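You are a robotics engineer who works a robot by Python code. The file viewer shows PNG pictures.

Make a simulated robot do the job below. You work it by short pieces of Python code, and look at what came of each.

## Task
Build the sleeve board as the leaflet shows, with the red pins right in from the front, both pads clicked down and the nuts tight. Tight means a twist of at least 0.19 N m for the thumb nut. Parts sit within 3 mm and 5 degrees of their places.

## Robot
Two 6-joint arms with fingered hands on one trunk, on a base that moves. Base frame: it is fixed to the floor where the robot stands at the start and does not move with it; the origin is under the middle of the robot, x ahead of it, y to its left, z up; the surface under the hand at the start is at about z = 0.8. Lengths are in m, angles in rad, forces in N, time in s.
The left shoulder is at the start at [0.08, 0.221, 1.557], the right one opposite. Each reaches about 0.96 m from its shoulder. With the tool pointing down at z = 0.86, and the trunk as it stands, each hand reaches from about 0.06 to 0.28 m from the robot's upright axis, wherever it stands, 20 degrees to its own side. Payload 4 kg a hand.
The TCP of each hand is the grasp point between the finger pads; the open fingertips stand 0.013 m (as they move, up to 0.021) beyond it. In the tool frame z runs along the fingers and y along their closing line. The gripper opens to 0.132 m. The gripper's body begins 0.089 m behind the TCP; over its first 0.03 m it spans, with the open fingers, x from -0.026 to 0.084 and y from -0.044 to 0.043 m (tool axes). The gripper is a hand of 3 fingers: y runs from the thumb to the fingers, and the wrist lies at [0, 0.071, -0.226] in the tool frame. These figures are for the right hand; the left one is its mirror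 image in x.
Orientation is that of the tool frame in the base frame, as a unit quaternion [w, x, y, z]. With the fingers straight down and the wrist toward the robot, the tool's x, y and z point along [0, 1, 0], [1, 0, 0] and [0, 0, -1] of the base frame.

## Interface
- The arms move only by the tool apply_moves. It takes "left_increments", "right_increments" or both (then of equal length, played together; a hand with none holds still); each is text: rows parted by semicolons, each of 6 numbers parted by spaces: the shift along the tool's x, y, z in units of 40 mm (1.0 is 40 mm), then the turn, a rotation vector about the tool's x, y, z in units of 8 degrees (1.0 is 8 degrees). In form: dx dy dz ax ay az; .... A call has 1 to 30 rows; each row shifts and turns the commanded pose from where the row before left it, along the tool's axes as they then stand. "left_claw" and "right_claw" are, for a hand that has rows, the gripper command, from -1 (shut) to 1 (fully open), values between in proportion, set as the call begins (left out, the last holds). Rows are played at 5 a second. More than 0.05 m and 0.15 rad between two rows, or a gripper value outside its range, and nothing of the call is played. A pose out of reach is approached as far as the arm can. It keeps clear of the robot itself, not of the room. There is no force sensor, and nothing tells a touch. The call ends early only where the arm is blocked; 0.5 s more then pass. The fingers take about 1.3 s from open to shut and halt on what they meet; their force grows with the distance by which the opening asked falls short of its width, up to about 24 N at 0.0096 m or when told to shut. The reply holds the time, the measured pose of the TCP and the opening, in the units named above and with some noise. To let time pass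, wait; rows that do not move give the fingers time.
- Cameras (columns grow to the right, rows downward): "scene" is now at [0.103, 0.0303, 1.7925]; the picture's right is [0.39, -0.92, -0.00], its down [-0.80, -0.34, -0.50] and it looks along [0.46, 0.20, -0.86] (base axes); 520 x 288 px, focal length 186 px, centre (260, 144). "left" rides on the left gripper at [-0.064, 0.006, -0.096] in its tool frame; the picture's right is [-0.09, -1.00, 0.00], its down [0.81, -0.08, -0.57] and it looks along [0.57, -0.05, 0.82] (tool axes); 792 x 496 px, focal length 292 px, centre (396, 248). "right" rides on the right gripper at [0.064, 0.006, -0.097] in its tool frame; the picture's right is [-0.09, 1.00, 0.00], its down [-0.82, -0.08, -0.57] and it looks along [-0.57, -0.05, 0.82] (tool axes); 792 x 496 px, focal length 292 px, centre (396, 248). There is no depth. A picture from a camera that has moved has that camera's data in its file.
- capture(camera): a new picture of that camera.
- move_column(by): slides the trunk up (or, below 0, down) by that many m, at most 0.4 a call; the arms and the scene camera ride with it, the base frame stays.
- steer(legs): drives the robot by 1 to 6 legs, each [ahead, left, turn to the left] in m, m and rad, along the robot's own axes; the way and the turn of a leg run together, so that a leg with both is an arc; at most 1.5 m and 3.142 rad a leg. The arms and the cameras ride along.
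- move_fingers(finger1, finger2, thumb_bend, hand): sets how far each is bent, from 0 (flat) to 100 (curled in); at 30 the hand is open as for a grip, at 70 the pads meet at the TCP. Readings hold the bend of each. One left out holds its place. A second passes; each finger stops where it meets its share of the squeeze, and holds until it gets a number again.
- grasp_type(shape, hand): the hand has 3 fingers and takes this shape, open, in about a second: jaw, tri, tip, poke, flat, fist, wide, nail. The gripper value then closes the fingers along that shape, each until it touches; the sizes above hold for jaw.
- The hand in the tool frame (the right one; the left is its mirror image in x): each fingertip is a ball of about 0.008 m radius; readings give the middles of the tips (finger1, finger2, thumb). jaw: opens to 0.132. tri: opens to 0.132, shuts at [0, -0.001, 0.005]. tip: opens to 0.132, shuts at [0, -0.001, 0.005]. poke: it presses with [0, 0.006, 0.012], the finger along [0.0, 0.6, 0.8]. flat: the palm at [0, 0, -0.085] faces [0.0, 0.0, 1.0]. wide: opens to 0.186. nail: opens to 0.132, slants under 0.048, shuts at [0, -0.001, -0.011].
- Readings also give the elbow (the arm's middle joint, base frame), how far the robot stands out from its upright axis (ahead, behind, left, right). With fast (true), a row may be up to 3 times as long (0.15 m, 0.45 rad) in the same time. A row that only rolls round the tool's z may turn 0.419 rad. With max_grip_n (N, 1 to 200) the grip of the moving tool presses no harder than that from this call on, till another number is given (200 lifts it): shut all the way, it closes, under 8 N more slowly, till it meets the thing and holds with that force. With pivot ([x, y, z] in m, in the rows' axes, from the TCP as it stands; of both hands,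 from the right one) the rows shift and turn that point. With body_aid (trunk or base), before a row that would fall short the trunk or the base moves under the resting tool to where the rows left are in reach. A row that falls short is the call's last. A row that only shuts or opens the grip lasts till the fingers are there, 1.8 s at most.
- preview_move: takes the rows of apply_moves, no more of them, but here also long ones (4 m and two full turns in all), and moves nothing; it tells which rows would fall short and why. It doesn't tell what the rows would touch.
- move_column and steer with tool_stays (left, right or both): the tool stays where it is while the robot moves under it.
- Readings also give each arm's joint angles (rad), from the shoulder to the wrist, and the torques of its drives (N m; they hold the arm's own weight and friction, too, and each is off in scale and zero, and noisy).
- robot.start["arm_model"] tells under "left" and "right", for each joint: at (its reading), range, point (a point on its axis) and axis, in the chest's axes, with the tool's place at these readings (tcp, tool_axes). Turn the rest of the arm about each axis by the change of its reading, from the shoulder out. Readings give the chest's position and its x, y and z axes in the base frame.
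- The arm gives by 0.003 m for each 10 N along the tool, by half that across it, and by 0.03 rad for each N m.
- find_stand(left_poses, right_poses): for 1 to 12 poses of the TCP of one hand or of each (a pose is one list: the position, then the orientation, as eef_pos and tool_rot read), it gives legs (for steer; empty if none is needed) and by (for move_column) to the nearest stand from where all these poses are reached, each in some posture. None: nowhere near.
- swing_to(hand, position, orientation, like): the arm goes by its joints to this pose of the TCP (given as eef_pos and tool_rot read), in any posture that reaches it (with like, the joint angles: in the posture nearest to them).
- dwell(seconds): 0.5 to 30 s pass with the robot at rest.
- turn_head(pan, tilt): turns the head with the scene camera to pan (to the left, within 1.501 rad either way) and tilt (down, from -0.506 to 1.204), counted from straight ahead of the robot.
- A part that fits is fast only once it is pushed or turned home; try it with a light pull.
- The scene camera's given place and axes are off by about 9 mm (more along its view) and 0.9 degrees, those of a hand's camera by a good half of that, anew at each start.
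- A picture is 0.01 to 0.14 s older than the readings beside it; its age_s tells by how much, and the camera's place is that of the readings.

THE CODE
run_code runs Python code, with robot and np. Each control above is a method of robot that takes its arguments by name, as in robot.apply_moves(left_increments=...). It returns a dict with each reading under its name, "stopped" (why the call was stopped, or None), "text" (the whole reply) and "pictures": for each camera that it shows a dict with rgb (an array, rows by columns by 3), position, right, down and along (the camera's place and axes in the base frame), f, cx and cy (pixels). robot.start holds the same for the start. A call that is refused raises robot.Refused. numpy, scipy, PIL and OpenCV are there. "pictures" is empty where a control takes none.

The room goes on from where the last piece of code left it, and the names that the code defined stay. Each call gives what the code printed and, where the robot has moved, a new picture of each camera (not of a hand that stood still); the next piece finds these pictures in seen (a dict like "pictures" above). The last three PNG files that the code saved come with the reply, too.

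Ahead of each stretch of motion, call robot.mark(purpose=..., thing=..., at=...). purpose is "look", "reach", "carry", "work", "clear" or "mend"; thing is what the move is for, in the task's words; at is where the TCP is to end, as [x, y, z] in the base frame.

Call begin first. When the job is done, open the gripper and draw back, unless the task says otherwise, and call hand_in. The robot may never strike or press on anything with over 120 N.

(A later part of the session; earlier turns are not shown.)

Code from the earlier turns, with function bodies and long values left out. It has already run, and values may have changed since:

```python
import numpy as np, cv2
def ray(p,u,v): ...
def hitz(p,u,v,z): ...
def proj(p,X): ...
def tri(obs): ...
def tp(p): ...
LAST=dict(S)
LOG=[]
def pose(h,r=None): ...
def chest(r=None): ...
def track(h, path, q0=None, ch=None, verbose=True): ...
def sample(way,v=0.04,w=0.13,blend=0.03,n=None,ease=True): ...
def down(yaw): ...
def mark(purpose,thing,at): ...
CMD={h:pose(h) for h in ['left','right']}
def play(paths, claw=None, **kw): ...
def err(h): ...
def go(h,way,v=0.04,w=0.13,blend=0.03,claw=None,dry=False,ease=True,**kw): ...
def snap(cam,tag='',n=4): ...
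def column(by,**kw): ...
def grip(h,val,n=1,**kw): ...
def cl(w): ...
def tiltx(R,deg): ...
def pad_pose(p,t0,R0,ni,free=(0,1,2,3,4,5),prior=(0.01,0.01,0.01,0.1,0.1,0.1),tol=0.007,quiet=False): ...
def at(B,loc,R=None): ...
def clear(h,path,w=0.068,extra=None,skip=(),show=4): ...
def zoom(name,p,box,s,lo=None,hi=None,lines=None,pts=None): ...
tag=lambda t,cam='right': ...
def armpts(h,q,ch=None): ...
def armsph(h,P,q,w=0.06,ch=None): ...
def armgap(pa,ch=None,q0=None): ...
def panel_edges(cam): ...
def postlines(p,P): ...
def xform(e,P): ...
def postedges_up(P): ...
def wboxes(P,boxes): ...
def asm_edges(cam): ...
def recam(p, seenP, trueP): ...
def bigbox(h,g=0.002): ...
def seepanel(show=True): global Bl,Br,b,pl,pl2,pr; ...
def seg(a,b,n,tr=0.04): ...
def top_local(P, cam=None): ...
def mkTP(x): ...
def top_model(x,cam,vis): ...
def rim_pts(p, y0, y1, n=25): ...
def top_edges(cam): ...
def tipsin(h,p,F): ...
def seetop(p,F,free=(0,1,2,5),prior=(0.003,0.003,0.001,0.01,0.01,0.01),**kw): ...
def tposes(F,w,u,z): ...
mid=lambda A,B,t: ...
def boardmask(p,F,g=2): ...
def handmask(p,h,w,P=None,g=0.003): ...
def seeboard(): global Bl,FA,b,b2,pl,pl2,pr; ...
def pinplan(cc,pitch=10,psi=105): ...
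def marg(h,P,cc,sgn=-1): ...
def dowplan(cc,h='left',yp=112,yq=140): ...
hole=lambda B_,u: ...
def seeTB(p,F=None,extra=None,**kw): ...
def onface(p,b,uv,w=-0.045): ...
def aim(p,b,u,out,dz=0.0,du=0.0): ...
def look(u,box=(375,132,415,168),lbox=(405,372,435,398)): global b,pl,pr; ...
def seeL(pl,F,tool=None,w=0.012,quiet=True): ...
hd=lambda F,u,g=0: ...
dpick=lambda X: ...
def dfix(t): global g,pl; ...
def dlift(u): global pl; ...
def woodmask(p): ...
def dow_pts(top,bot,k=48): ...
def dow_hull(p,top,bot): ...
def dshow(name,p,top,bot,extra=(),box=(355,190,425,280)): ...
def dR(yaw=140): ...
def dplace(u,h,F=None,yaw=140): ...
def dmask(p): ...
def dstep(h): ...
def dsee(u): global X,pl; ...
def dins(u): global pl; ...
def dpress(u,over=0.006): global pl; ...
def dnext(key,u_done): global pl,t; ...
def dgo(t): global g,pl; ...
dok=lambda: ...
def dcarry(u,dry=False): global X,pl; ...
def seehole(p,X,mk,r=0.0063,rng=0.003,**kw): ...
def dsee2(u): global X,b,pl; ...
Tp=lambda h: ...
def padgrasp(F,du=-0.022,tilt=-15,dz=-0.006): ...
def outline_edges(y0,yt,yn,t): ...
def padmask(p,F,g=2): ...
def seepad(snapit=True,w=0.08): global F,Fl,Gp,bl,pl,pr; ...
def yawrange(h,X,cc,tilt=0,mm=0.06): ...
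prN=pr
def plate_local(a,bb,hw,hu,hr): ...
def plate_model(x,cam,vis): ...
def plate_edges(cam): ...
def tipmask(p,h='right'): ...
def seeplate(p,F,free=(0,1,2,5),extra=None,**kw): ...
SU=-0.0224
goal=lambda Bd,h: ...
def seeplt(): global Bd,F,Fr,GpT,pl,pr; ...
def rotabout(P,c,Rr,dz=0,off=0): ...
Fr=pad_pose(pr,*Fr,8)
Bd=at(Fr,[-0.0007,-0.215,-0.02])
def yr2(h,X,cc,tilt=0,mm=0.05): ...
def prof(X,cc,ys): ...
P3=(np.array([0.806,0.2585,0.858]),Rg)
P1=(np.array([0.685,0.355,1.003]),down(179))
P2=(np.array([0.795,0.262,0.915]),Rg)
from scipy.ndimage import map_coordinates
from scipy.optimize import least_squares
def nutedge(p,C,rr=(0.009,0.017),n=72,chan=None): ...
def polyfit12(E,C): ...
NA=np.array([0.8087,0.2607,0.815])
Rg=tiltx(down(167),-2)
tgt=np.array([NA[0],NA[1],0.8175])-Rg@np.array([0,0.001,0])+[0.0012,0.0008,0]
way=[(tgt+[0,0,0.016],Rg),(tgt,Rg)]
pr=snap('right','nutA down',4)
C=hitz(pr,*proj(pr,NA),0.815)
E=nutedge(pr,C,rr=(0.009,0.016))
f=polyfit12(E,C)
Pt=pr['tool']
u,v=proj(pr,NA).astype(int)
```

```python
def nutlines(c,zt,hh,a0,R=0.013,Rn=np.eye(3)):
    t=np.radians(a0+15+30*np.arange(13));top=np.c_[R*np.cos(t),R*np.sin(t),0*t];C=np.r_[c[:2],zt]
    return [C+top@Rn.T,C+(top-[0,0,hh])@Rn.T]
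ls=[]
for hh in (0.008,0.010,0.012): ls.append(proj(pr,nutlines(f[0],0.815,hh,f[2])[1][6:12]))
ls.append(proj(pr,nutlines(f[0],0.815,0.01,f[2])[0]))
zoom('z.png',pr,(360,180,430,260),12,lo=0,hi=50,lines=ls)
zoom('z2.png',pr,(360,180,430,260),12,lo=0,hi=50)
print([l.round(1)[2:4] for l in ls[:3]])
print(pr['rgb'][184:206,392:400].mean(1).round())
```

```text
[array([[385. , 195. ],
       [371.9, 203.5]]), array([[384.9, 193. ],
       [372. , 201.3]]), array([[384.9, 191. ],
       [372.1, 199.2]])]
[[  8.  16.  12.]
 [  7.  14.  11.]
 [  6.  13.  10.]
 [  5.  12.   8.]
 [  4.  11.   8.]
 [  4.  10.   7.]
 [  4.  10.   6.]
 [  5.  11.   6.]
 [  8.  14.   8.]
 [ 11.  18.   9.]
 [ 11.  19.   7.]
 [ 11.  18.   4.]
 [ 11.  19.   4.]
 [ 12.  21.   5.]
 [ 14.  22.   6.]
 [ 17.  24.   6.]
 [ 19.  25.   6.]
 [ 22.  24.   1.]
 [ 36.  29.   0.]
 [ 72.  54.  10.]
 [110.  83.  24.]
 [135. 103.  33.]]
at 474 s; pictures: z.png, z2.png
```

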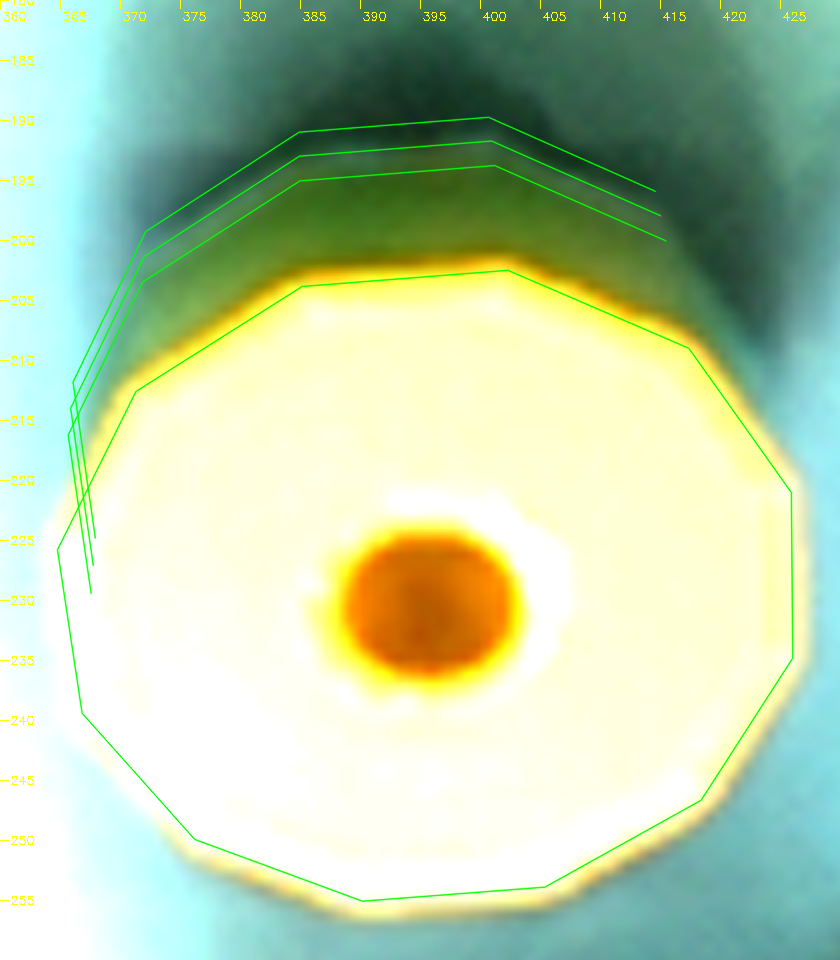

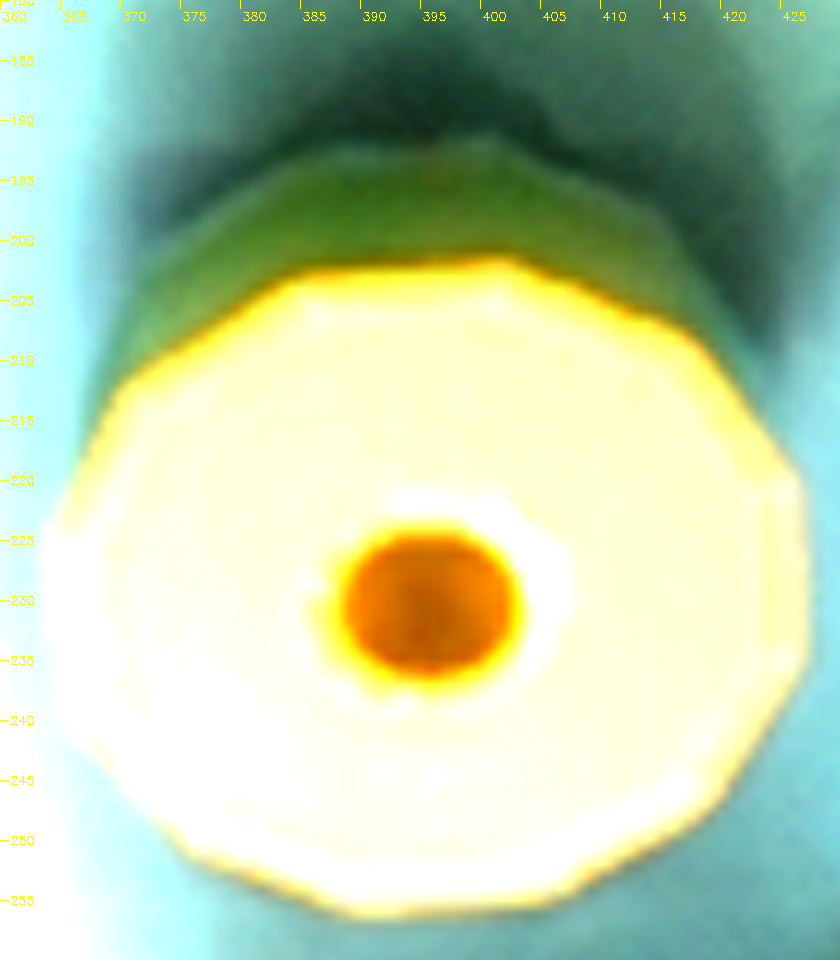

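```python
P=CMD['right']
play({'right':[(P[0]+[0,0,-0.0022],P[1])]});err('right');print(LAST['right_fingertips'],LAST['right_joint torques'])
grip('right',-1,n=1,max_grip_n=10);err('right')
pr=snap('right','nutA gripped',4)
def nutin(p,zt=0.004,show=True,name='z.png',guess=(0,0.002)):
    # nut top in tool frame, assuming R=13 mm and a top plane that is level in the table frame
    Pt=p['tool'];C=Pt[0]+Pt[1]@np.array([guess[0],guess[1],zt])
    for it in range(3):
        E=nutedge(p,C,rr=(0.009,0.016));f=polyfit12(E,C)
        Cn=np.r_[f[0],C[2]];C=p['position']+(Cn-p['position'])*(0.01256/f[1])
    if show:
        u,v=proj(p,C).astype(int);print('n',len(E),'C',C.round(4),'ang %.1f res %.2f'%(f[2],f[3]),'tool',(Pt[1].T@(C-Pt[0])*1e3).round(1))
        zoom(name,p,(u-90,v-70,u+90,v+70),6,lo=0,hi=200,lines=[proj(p,l) for l in nutlines(C,C[2],0.01,f[2])])
    return C,f[2]
nutin(pr)
```

```text
right at [0.8123 0.2606 0.8195] meas-cmd mm [ 1.4 -0.7  4.2] deg [ 0.21 -0.36  0.17] w 0.0474 q [-0.393, 0.688, 0.0, 0.62, -0.524, -0.806, -2.243]
[[0.0112, 0.0317, 0.0062], [-0.0119, 0.0318, 0.0057], [-0.0003, -0.033, 0.004]] [1.57, 23.33, 0.03, 8.03, -0.3, 0.41, 0.31]
right w 0.0144 [[0.012, 0.011, 0.0056], [-0.0119, 0.0107, 0.0057], [0.0004, -0.0188, 0.0046]] [67.0, 68.0, 63.0] t 476.8
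right at [0.8131 0.2598 0.8189] meas-cmd mm [ 2.2 -1.5  3.6] deg [ 0.17 -0.52  0.17] w 0.0144 q [-0.393, 0.689, 0.0, 0.616, -0.525, -0.803, -2.243]
n 72 C [0.8147 0.2614 0.8135] ang 22.0 res 0.22 tool [-1.9 -1.4  5.5]
at 477 s; pictures: scene, right, z.png
```

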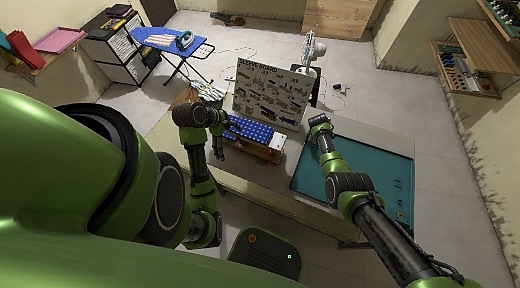

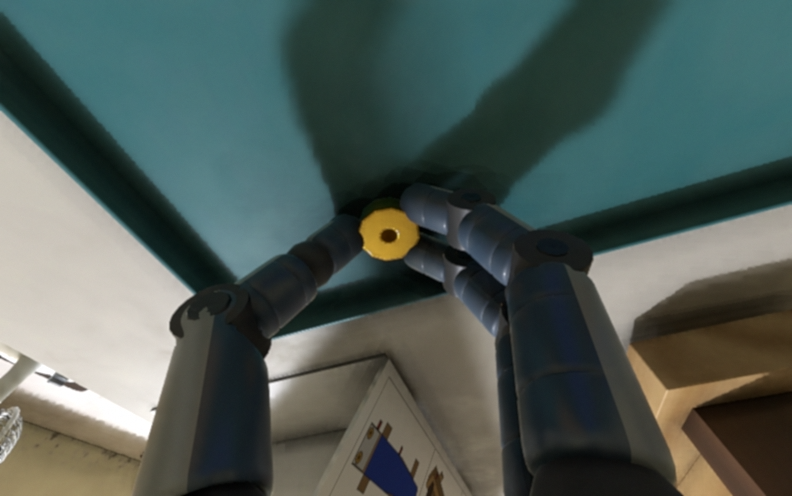

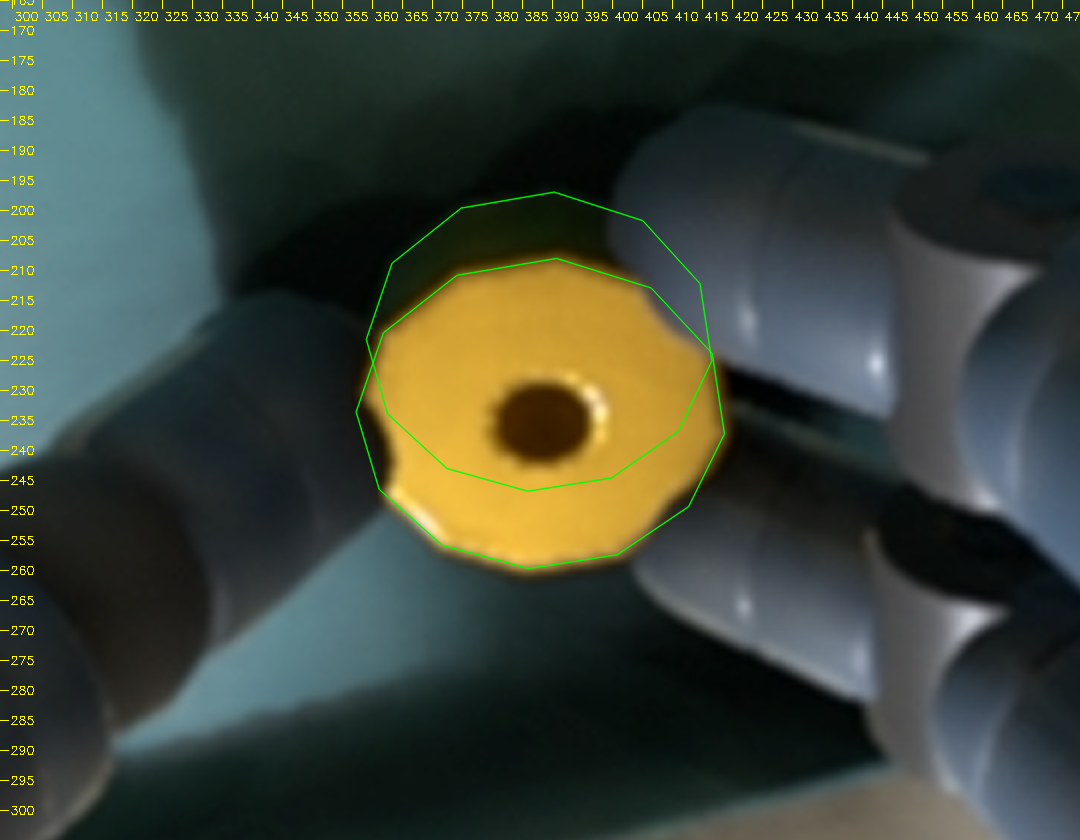

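```python
def sph(p,c,r,n=40):
    d=c-p['position'];L=np.linalg.norm(d);d/=L;a=np.cross(d,[0,0,1.]);a/=np.linalg.norm(a);b=np.cross(d,a)
    t=np.linspace(0,2*np.pi,n);return proj(p,c-d*r*r/L+r*np.sqrt(1-r*r/L/L)*(np.outer(np.cos(t),a)+np.outer(np.sin(t),b)))
Pt=pr['tool'];T=[Pt[0]+Pt[1]@np.array(t) for t in LAST['right_fingertips']]
zoom('z.png',pr,(320,170,460,300),8,lo=0,hi=120,lines=[sph(pr,t,0.008) for t in T])
for r in LOG[-400:]:
    pass
ws=[(r['clock'],r['right_grip_width'],r['right_fingertips']) for r in LOG if 'right_grip_width' in r]
prev=None
for w in ws:
    if prev is None or abs(w[1]-prev)>0.003: print(w)
    prev=w[1]
```

```text
(2.7, 0.1319, [[0.012, 0.0737, 0.0049], [-0.0122, 0.0736, 0.0048], [0.0, -0.0748, 0.0038]])
(98.0, 0.0656, [[0.0112, 0.0411, 0.0047], [-0.0121, 0.0409, 0.0048], [0.0003, -0.0421, 0.004]])
(102.0, 0.0533, [[0.0119, 0.0353, 0.0052], [-0.0115, 0.0365, 0.0057], [0.0, -0.0337, 0.0037]])
(119.7, 0.0696, [[0.0119, 0.0417, 0.0045], [-0.0117, 0.0427, 0.0054], [0.0, -0.0437, 0.0049]])
(128.0, 0.0636, [[0.0118, 0.0399, 0.0052], [-0.0121, 0.0394, 0.0048], [0.0008, -0.0407, 0.0045]])
(130.3, 0.0509, [[0.012, 0.0336, 0.0047], [-0.0121, 0.0335, 0.0044], [0.0, -0.0327, 0.0027]])
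(141.0, 0.0665, [[0.0118, 0.0417, 0.0047], [-0.0114, 0.0418, 0.0053], [-0.0001, -0.0426, 0.0043]])
(148.0, 0.0517, [[0.0122, 0.0363, 0.0051], [-0.0121, 0.0346, 0.0052], [0.0, -0.0308, 0.0031]])
(161.3, 0.0676, [[0.0112, 0.0418, 0.0053], [-0.0122, 0.0422, 0.0049], [-0.0011, -0.0435, 0.0043]])
(166.2, 0.026, [[0.0125, 0.0196, 0.0051], [-0.0123, 0.0204, 0.0054], [0.0, -0.0221, 0.0042]])
(168.6, 0.0081, [[0.0116, 0.0096, 0.0049], [-0.0117, 0.0102, 0.005], [-0.0001, -0.0132, 0.003]])
(197.0, 0.0253, [[0.0117, 0.0207, 0.0053], [-0.0119, 0.0209, 0.0048], [-0.0004, -0.021, 0.0042]])
(204.8, 0.0066, [[0.0121, 0.0094, 0.0054], [-0.0123, 0.0121, 0.0049], [-0.0008, -0.0111, 0.0041]])
(219.9, 0.0271, [[0.0127, 0.022, 0.0044], [-0.0122, 0.0208, 0.0046], [-0.0005, -0.0221, 0.0045]])
(229.9, 0.0078, [[0.0115, 0.0106, 0.0051], [-0.012, 0.0107, 0.0051], [0.0006, -0.0109, 0.003]])
(246.1, 0.0405, [[0.0118, 0.0284, 0.0063], [-0.0122, 0.027, 0.0046], [0.0, -0.0287, 0.0039]])
(251.6, 0.0972, [[0.0116, 0.0564, 0.0062], [-0.0123, 0.0559, 0.005], [0.0004, -0.0573, 0.0053]])
(254.2, 0.0804, [[0.0113, 0.0488, 0.0051], [-0.0119, 0.0484, 0.0044], [-0.0005, -0.049, 0.0041]])
(260.6, 0.0976, [[0.0118, 0.0571, 0.0051], [-0.012, 0.0576, 0.0039], [-0.0002, -0.059, 0.0035]])
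(262.4, 0.0817, [[0.0116, 0.0504, 0.005], [-0.0121, 0.05, 0.0054], [-0.0004, -0.0497, 0.0038]])
(275.5, 0.1105, [[0.0114, 0.0636, 0.0054], [-0.0124, 0.0628, 0.0052], [-0.0004, -0.0654, 0.0038]])
(285.7, 0.0255, [[0.0129, 0.0208, 0.0044], [-0.0123, 0.0208, 0.0049], [0.0, -0.022, 0.004]])
(288.5, 0.0074, [[0.012, 0.0102, 0.0044], [-0.0119, 0.0118, 0.0044], [-0.0005, -0.0116, 0.0044]])
(306.2, 0.0297, [[0.0123, 0.0221, 0.0052], [-0.012, 0.0224, 0.0049], [0.0004, -0.0227, 0.0043]])
(316.1, 0.008, [[0.0124, 0.012, 0.0044], [-0.0121, 0.0117, 0.0048], [0.0001, -0.0111, 0.0029]])
(331.6, 0.0297, [[0.0121, 0.0233, 0.0051], [-0.0127, 0.0236, 0.0055], [0.0, -0.0247, 0.0044]])
(419.3, 0.113, [[0.0114, 0.0634, 0.0062], [-0.0121, 0.0647, 0.0051], [0.0, -0.0641, 0.0049]])
(424.5, 0.0765, [[0.0121, 0.0485, 0.0049], [-0.0124, 0.0467, 0.0047], [-0.0002, -0.0467, 0.0039]])
(439.9, 0.0972, [[0.0119, 0.0577, 0.005], [-0.012, 0.0575, 0.0054], [-0.0004, -0.0584, 0.0042]])
(443.7, 0.03, [[0.0112, 0.0162, 0.0051], [-0.0117, 0.022, 0.0038], [0.0003, -0.0251, 0.0032]])
(447.2, 0.0034, [[0.0119, 0.01, 0.005], [-0.0111, 0.01, 0.0052], [0.0, -0.0112, 0.0034]])
(452.5, 0.1045, [[0.0116, 0.0612, 0.0042], [-0.0126, 0.0606, 0.0048], [-0.0003, -0.0625, 0.0041]])
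(455.6, 0.0804, [[0.0124, 0.0496, 0.0047], [-0.0122, 0.0495, 0.0052], [0.0002, -0.0492, 0.0038]])
(469.7, 0.0959, [[0.0123, 0.0566, 0.0044], [-0.0122, 0.0558, 0.0052], [0.0006, -0.058, 0.0038]])
(472.7, 0.0471, [[0.0112, 0.0317, 0.0062], [-0.0119, 0.0318, 0.0057], [0.0001, -0.0328, 0.0036]])
(476.8, 0.0144, [[0.012, 0.011, 0.0056], [-0.0119, 0.0107, 0.0057], [0.0004, -0.0188, 0.0046]])
at 477 s; pictures: z.png
```

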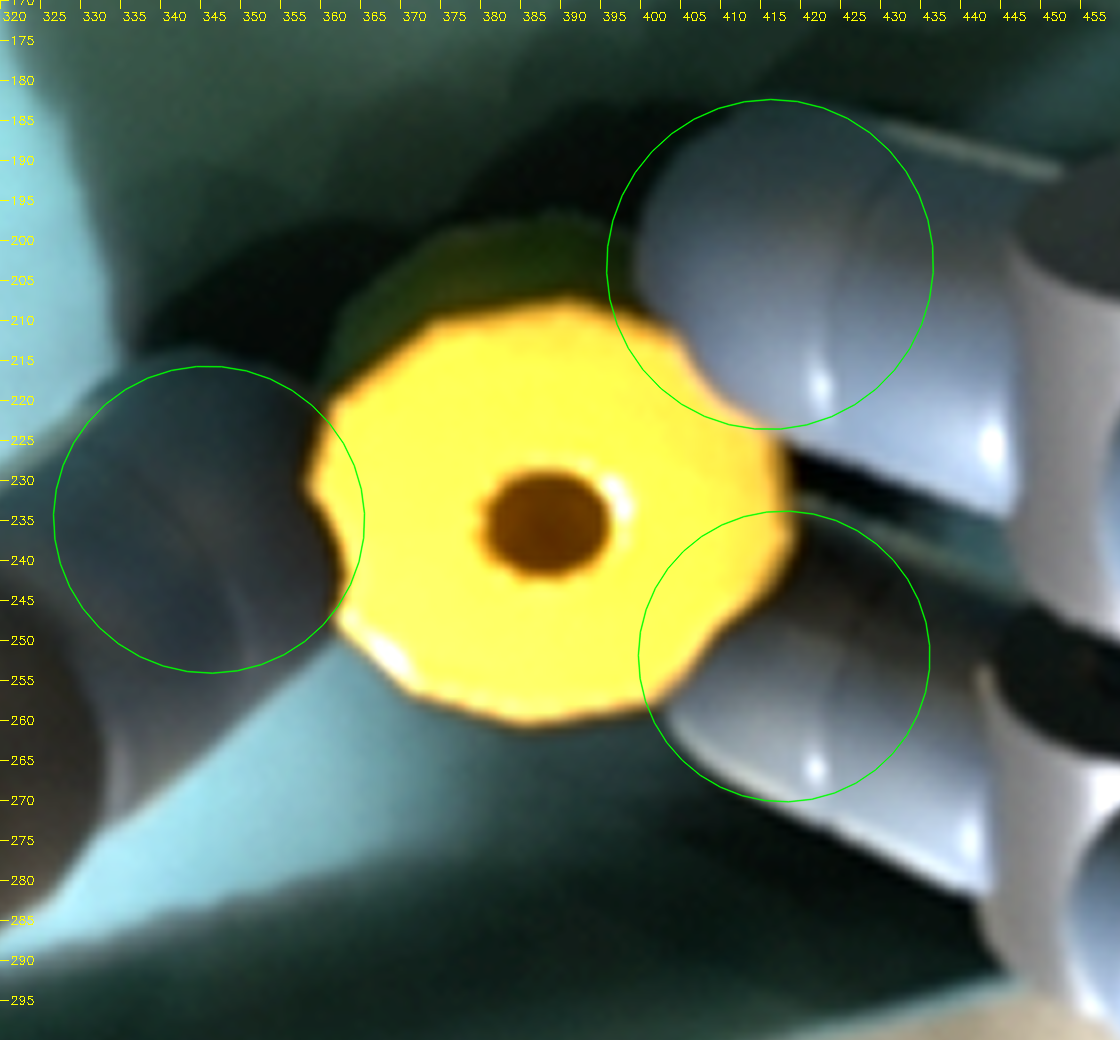

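```python
mark('carry','thumb nut',[0.629,0.402,0.975])
P=CMD['right']
play({'right':[(P[0]+[-0.000*i,0,dz],P[1]) for i,dz in enumerate((0.005,0.012,0.020,0.028))]});err('right');print(LAST['right_fingertips'])
pr=snap('right','nutA lifted',4)
nutin(pr,guess=(0,-0.001))
```

```text
right at [0.8103 0.2596 0.8441] meas-cmd mm [-0.5 -1.6  0.8] deg [0.07 0.09 0.01] w 0.0137 q [-0.391, 0.641, 0.0, 0.784, -0.469, -0.915, -2.323]
[[0.0127, 0.0122, 0.0056], [-0.0119, 0.0107, 0.0057], [0.0004, -0.0188, 0.0046]]
n 72 C [0.8121 0.2619 0.8373] ang 21.5 res 0.25 tool [-2.8 -1.2  7. ]
at 478 s; pictures: scene, right, z.png
```

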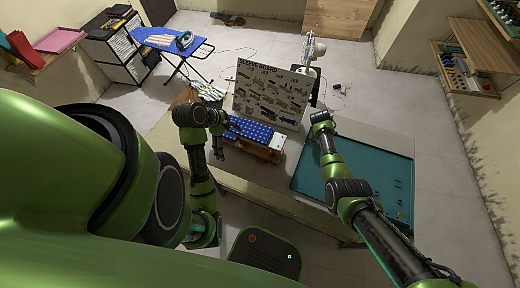

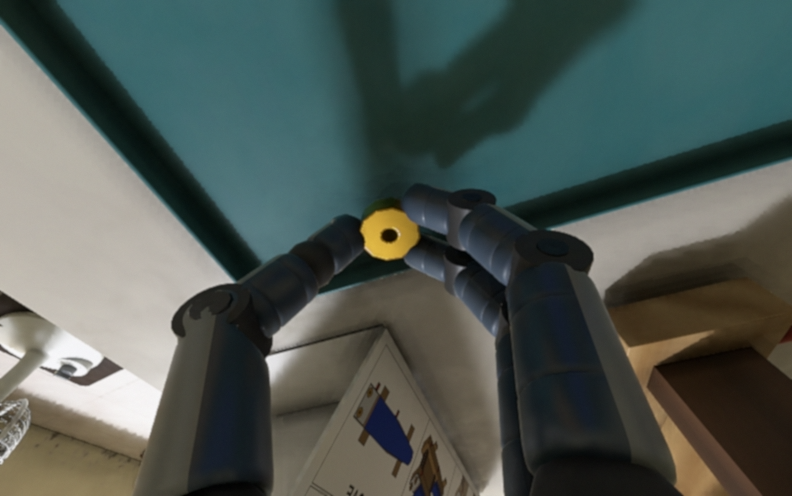

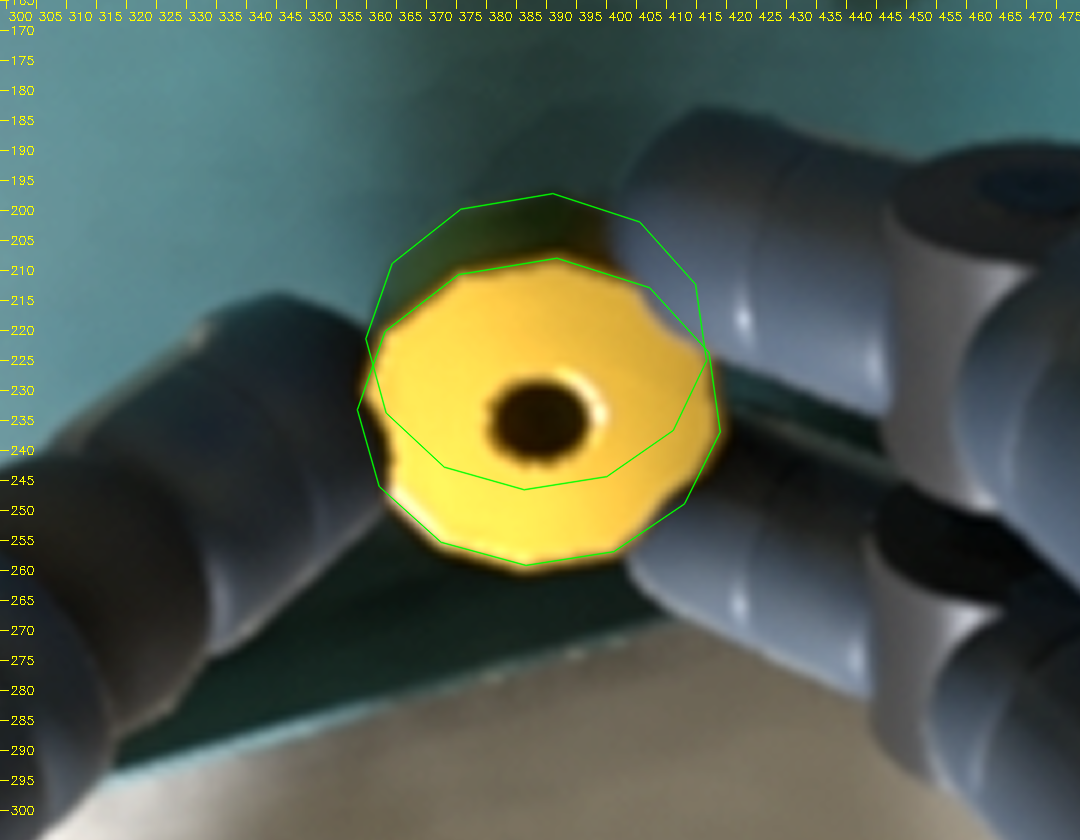

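```python
r=column(0.08,tool_stays='left');print(r['stopped'],r['clock'],chest()[0]);err('right');err('left')
pr=snap('right','nutA up',4);pl=snap('left','nutA up',4)
def hole_px(p,uv,rad=11):
    a=p['rgb'].astype(float);u,v=int(round(uv[0])),int(round(uv[1]))
    g=a[v-rad:v+rad+1,u-rad:u+rad+1,0];lo=np.percentile(g,5);hi=np.percentile(g,70);w=np.clip((0.5*(hi+lo)-g)/(0.25*(hi-lo))+0.5,0,1)
    yy,xx=np.mgrid[v-rad:v+rad+1,u-rad:u+rad+1];w=w*(np.hypot(xx-uv[0],yy-uv[1])<rad)
    return np.array([(w*xx).sum()/w.sum(),(w*yy).sum()/w.sum()])
for t in ('nutA down','nutA gripped','nutA lifted','nutA up'):
    p=tag(t);uv=hole_px(p,(395.5,230.5) if t=='nutA down' else (388,235));Pt=p['tool'];o,d=ray(p,*uv);o=Pt[1].T@(o-Pt[0]);d=Pt[1].T@d
    print(t,uv.round(1),[((o+d*(z-o[2])/d[2])*1e3).round(1).tolist() for z in (0.003,0.004,0.005)])
```

```text
None 479.9 [0.1273 0.2659 1.5197]
right at [0.8125 0.2599 0.925 ] meas-cmd mm [ 1.6 -1.4  1.7] deg [0.07 0.09 0.01] w 0.0137 q [-0.393, 0.644, 0.0, 0.777, -0.471, -0.911, -2.321]
left at [0.5185 0.5714 1.0444] meas-cmd mm [-0.9 -2.  -0.3] deg [ 0.28 -0.09  0.01] w 0.1318 q [0.508, -0.206, 0.0, 2.248, 0.518, -1.506, 2.763]
nutA down [395.6 230.5] [[1.8, 2.0, 3.0], [1.1, 2.0, 4.0], [0.5, 1.9, 5.0]]
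nutA gripped [388.3 235.5] [[-0.4, -1.2, 3.0], [-1.0, -1.3, 4.0], [-1.7, -1.3, 5.0]]
nutA lifted [388.9 235.2] [[-0.3, -0.9, 3.0], [-0.9, -1.0, 4.0], [-1.6, -1.1, 5.0]]
nutA up [388.8 235.2] [[-0.3, -1.0, 3.0], [-0.9, -1.0, 4.0], [-1.6, -1.1, 5.0]]
at 480 s; pictures: scene, right
```

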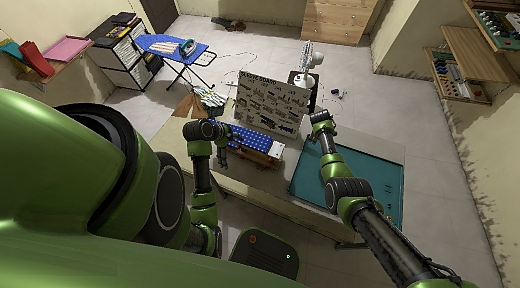

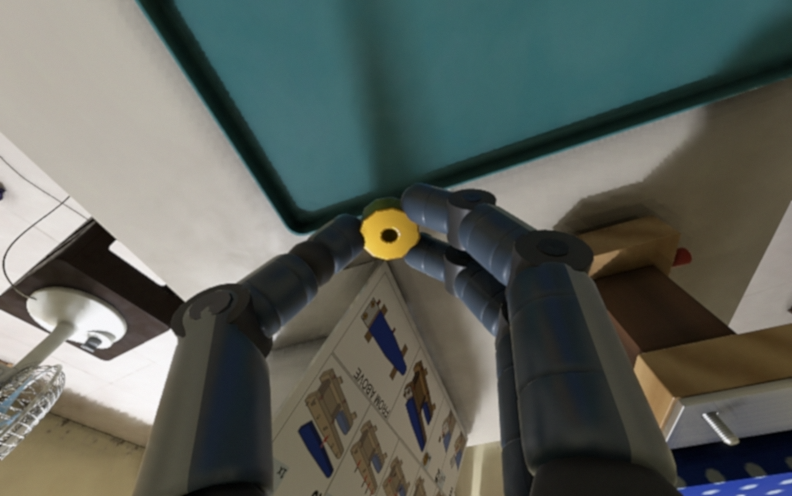

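```python
NT=np.array([-0.0006,-0.001,0.0035])   # nut top centre in tool
def Rn(y,t=-2): return tiltx(down(y),t)
def nutpose(c_top,y,t=-2):
    R=Rn(y,t);return (np.array(c_top)-R@NT,R)
S1=at(Bd,[-0.027,SU,0.0165])[0];S2=at(Bd,[0.027,SU,0.0165])[0];print(S1,S2)
G=nutpose(S1+[0,0,0.010+0.026],204)
way=[(np.array([0.75,0.30,0.99]),Rn(180)),G]
path=sample([CMD['right']]+way,0.035,0.11,0.05)
track('right',path);clear('right',path,w=0.015)
print(yr2('right',S1+[0,0,0.003],chest()[0],-2),yr2('right',S2+[0,0,0.003],chest()[0],-2))
go('right',way,v=0.035,w=0.11,blend=0.05)
pr=snap('right','nutA over',4);pl=snap('left','nutA over',4)
print(hole_px(pr,(388,235)))
zoom('z.png',pr,(300,120,500,290),6)
zoom('z2.png',pl,(460,265,590,375),8)
```

```text
[0.6292 0.4021 0.9677] [0.6832 0.4025 0.9678]
right n 9 unreach 0 min margin 0.18 max jump 0.17 end [-0.73  0.32  0.    1.53 -0.21 -1.21 -2.82]
clear [('studs', 21, 6.5, 10), ('leaflet', 36, 1.0, 17), ('top', 39, 6.0, 10), ('ten0', 45, 8.0, 10)]
[(-20, -17), (97, 211), (229, 337)] [(-20, -11), (85, 208), (226, 337)]
right n 9 unreach 0 min margin 0.18 max jump 0.17 end [-0.73  0.32  0.    1.53 -0.21 -1.21 -2.82]
right at [0.6275 0.4005 1.0087] meas-cmd mm [-1.2 -0.6  1.5] deg [ 0.05 -0.26  0.  ] w 0.0148 q [-0.731, 0.312, 0.0, 1.555, -0.209, -1.23, -2.815]
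[387.9236 235.1212]
at 482 s; pictures: scene, right, z.png, z2.png
```

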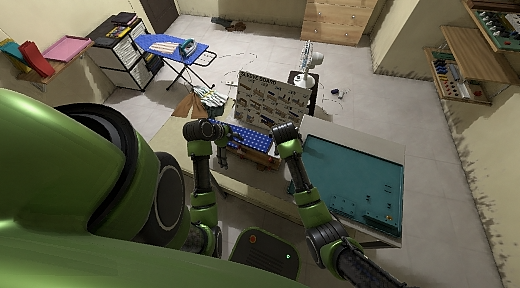

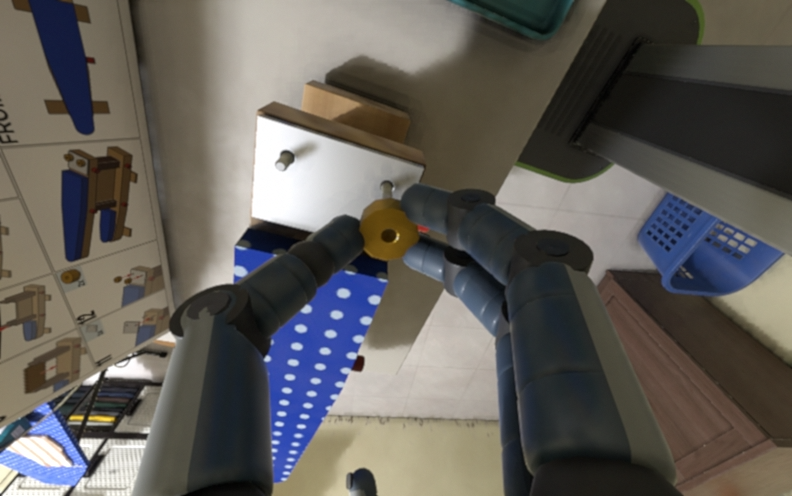

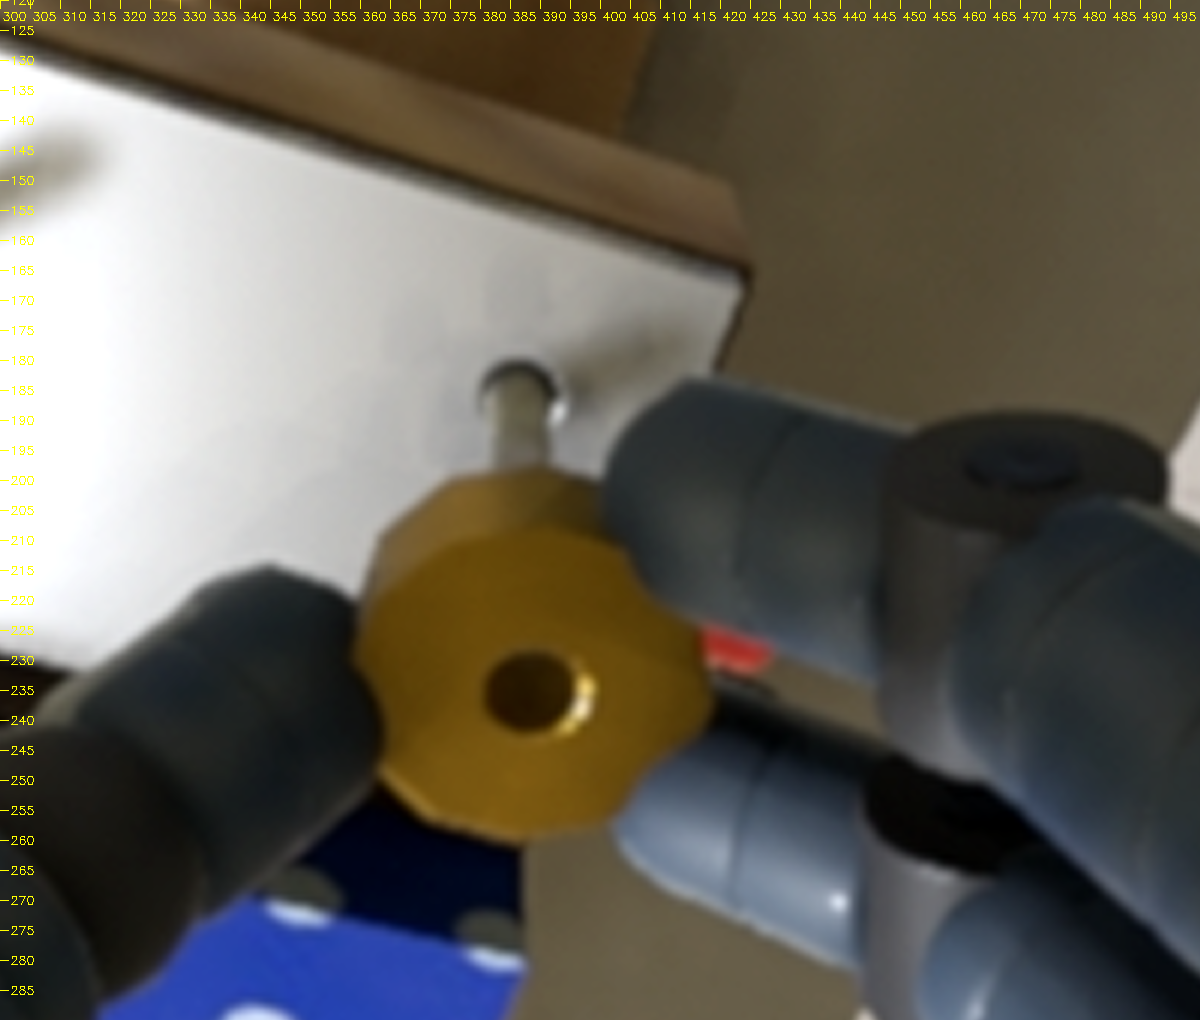

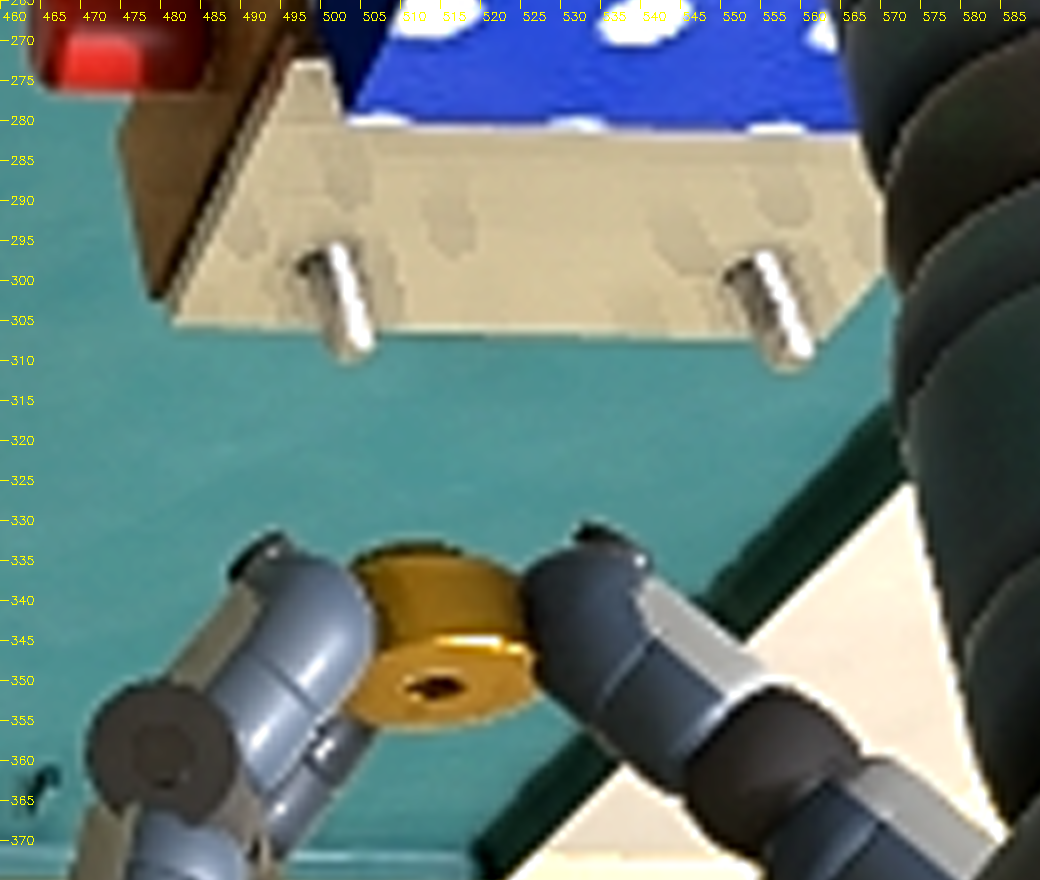

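```python
zoom('z.png',pr,(370,170,405,205),24)
zoom('z2.png',pl,(488,288,535,362),14)
zoom('z3.png',pr,(268,142,303,177),24)
Xn,e=tri([(pr,387.9,235.1),(pl,514.3,350.8)]);print('nut top',Xn,e,'tool',(pr['tool'][1].T@(Xn-pr['tool'][0])*1e3).round(1))
Fr2=pad_pose(pr,*Fr,8);print(at(at(Fr2,[-0.0007,-0.215,-0.02]),[-0.027,SU,0.003])[0])
```

```text
nut top [0.6287 0.4003 1.0072] [array([ 0.6, -0.1]), array([ 0.3, -0. ])] tool [ 0.6 -1.   1.7]
pad n 22 med 0.04 t [0.6544 0.6395 0.9712] rot deg [0.1  0.07 0.44]
[0.6285 0.4019 0.9538]
at 482 s; pictures: z.png, z2.png, z3.png
```

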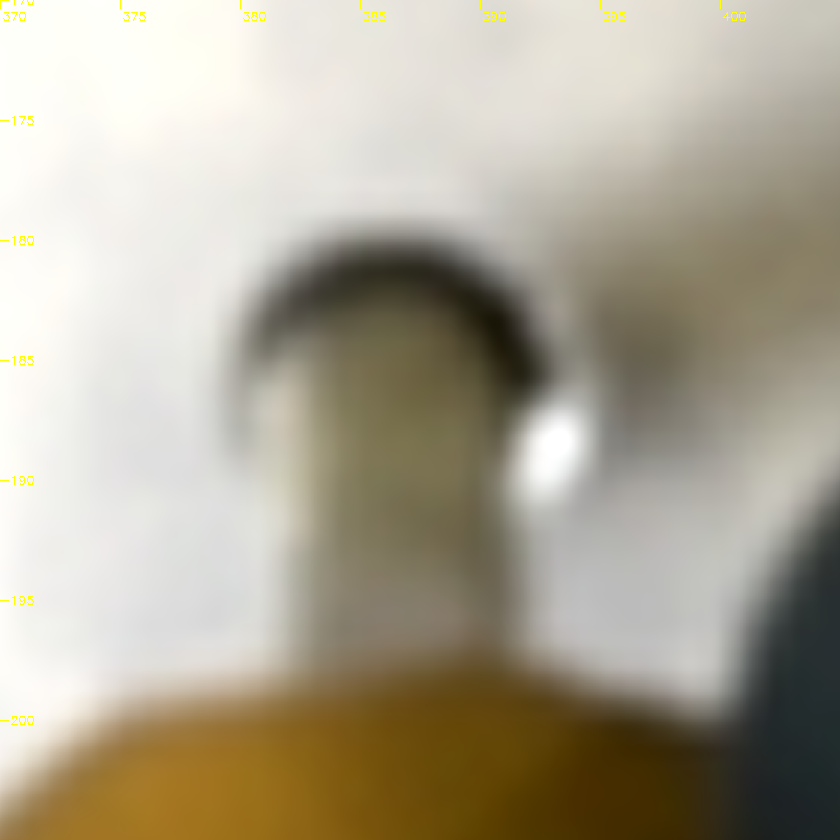

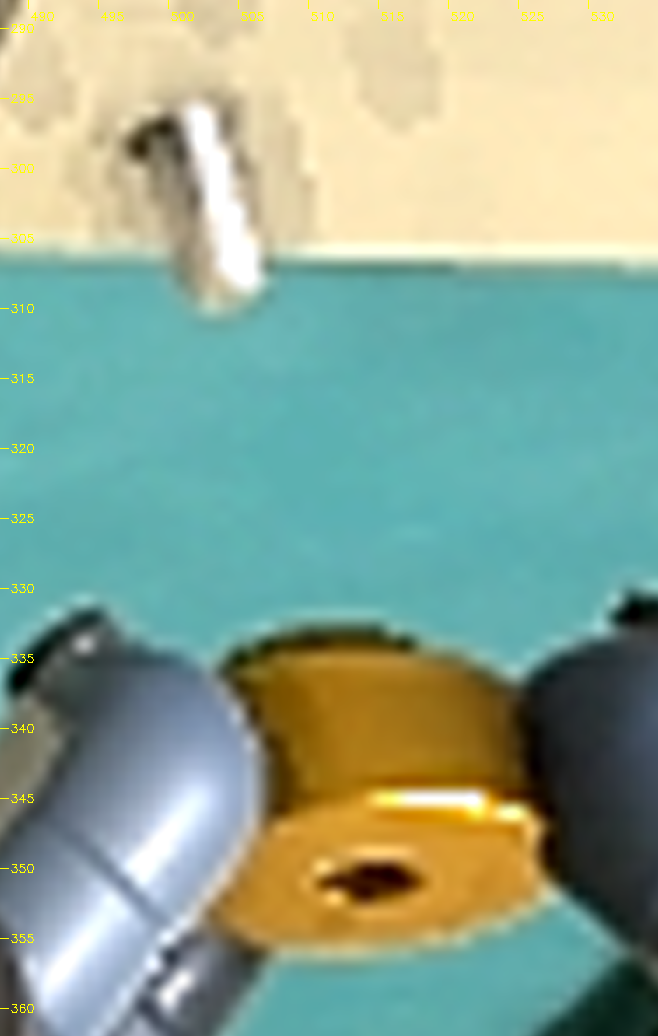

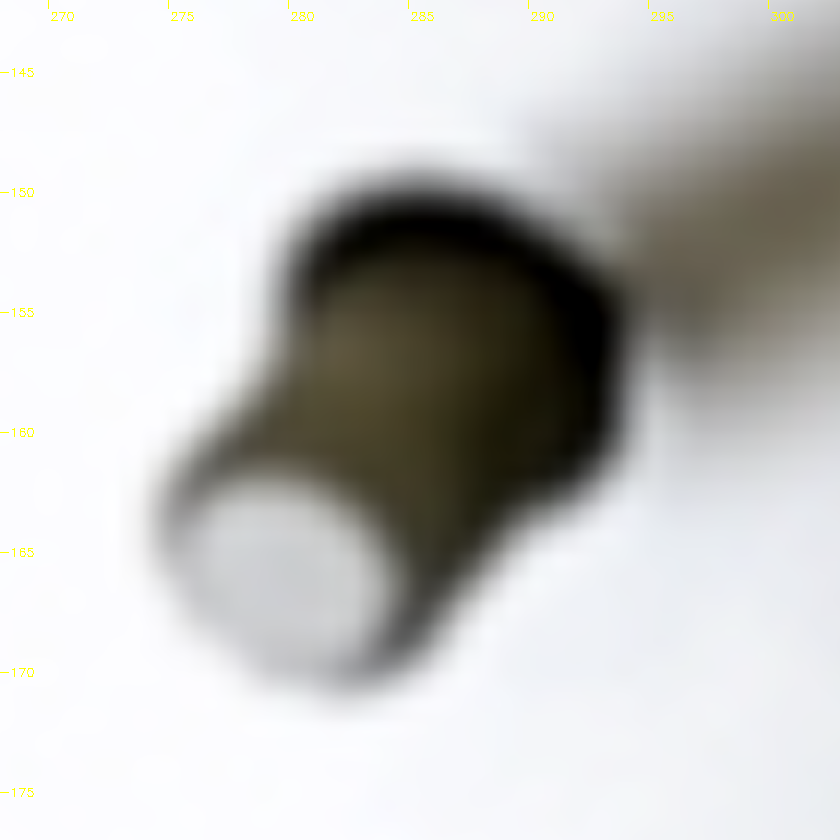

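```python
Xb,e=tri([(pr,280.0,166.2),(pl,558.3,309.5)]);print('back top',Xb,e)
Xf,e=tri([(pr,386.7,197.8),(pl,503.7,308.6)]);print('front top',Xf,e)
Xh,e=tri([(pr,386.3,186.3),(pl,500.8,297.7)]);print('front hole',Xh,e)
print('front from back',Xb+Bd[1]@[-0.054,0,0],proj(pr,Xb+Bd[1]@[-0.054,0,0]),proj(pl,Xb+Bd[1]@[-0.054,0,0]))
print('right only: hole at .9538',hitz(pr,386.3,186.3,0.9538),'back top at .9675',hitz(pr,280,166.2,0.9675))
print('nut',Xn, pr['tool'][0]+pr['tool'][1]@NT)
print(pl['position'],pr['position'])
# nut outline in the left view
ln=nutlines(Xn,Xn[2],0.010,22+37)
zoom('z2.png',pl,(488,288,535,362),14,lines=[proj(pl,l) for l in ln]+[proj(pl,[Xn,Xn-[0,0,0.055]])])
```

```text
back top [0.6821 0.4032 0.966 ] [array([ 1.4, -0.3]), array([0.8, 0.1])]
front top [0.6279 0.4031 0.9665] [array([ 0.5, -0. ]), array([ 0.3, -0. ])]
front hole [0.6283 0.4023 0.9536] [array([ 0.5, -0. ]), array([ 0.3, -0. ])]
front from back [0.6281 0.4028 0.966 ] [387.022  196.7263] [503.9471 308.2365]
right only: hole at .9538 [0.6286 0.4023 0.9538] back top at .9675 [0.6824 0.4029 0.9675]
nut [0.6287 0.4003 1.0072] [0.6282 0.4015 1.0054]
[0.5173 0.6508 1.113 ] [0.6502 0.3397 1.1071]
at 482 s; pictures: z2.png
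```

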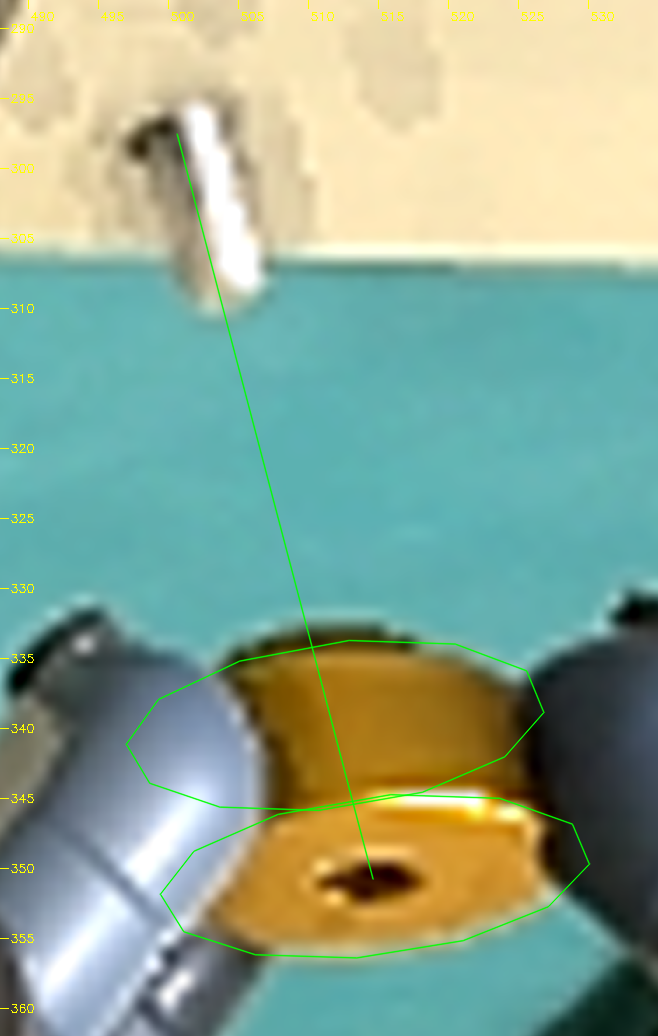

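```python
NT=np.array([0.0003,-0.001,0.0021])
P=CMD['right']
tgt=(P[0]+[-0.0005,0.0021,-0.0285],P[1])
go('right',[tgt],v=0.012)
pr=snap('right','nutA hover',4);pl=snap('left','nutA hover',4)
Xn0=pr['tool'][0]+pr['tool'][1]@NT;print(Xn0,proj(pl,Xn0),hole_px(pr,(388,235)),proj(pr,Xb),proj(pl,Xb))
zoom('z.png',pr,(240,140,440,280),6)
zoom('z2.png',pl,(478,285,570,340),14)
```

```text
right n 4 unreach 0 min margin 0.19 max jump 0.04 end [-0.73  0.32  0.    1.46 -0.22 -1.14 -2.8 ]
right at [0.6273 0.4023 0.9809] meas-cmd mm [-0.8 -1.   2.2] deg [ 0.05 -0.26  0.  ] w 0.0148 q [-0.735, 0.304, 0.0, 1.485, -0.218, -1.155, -2.794]
[0.6285 0.4018 0.9789] [507.3304 320.8169] [387.9813 235.1084] [262.156  187.2181] [559.1592 309.5883]
at 483 s; pictures: scene, right, z.png, z2.png
```

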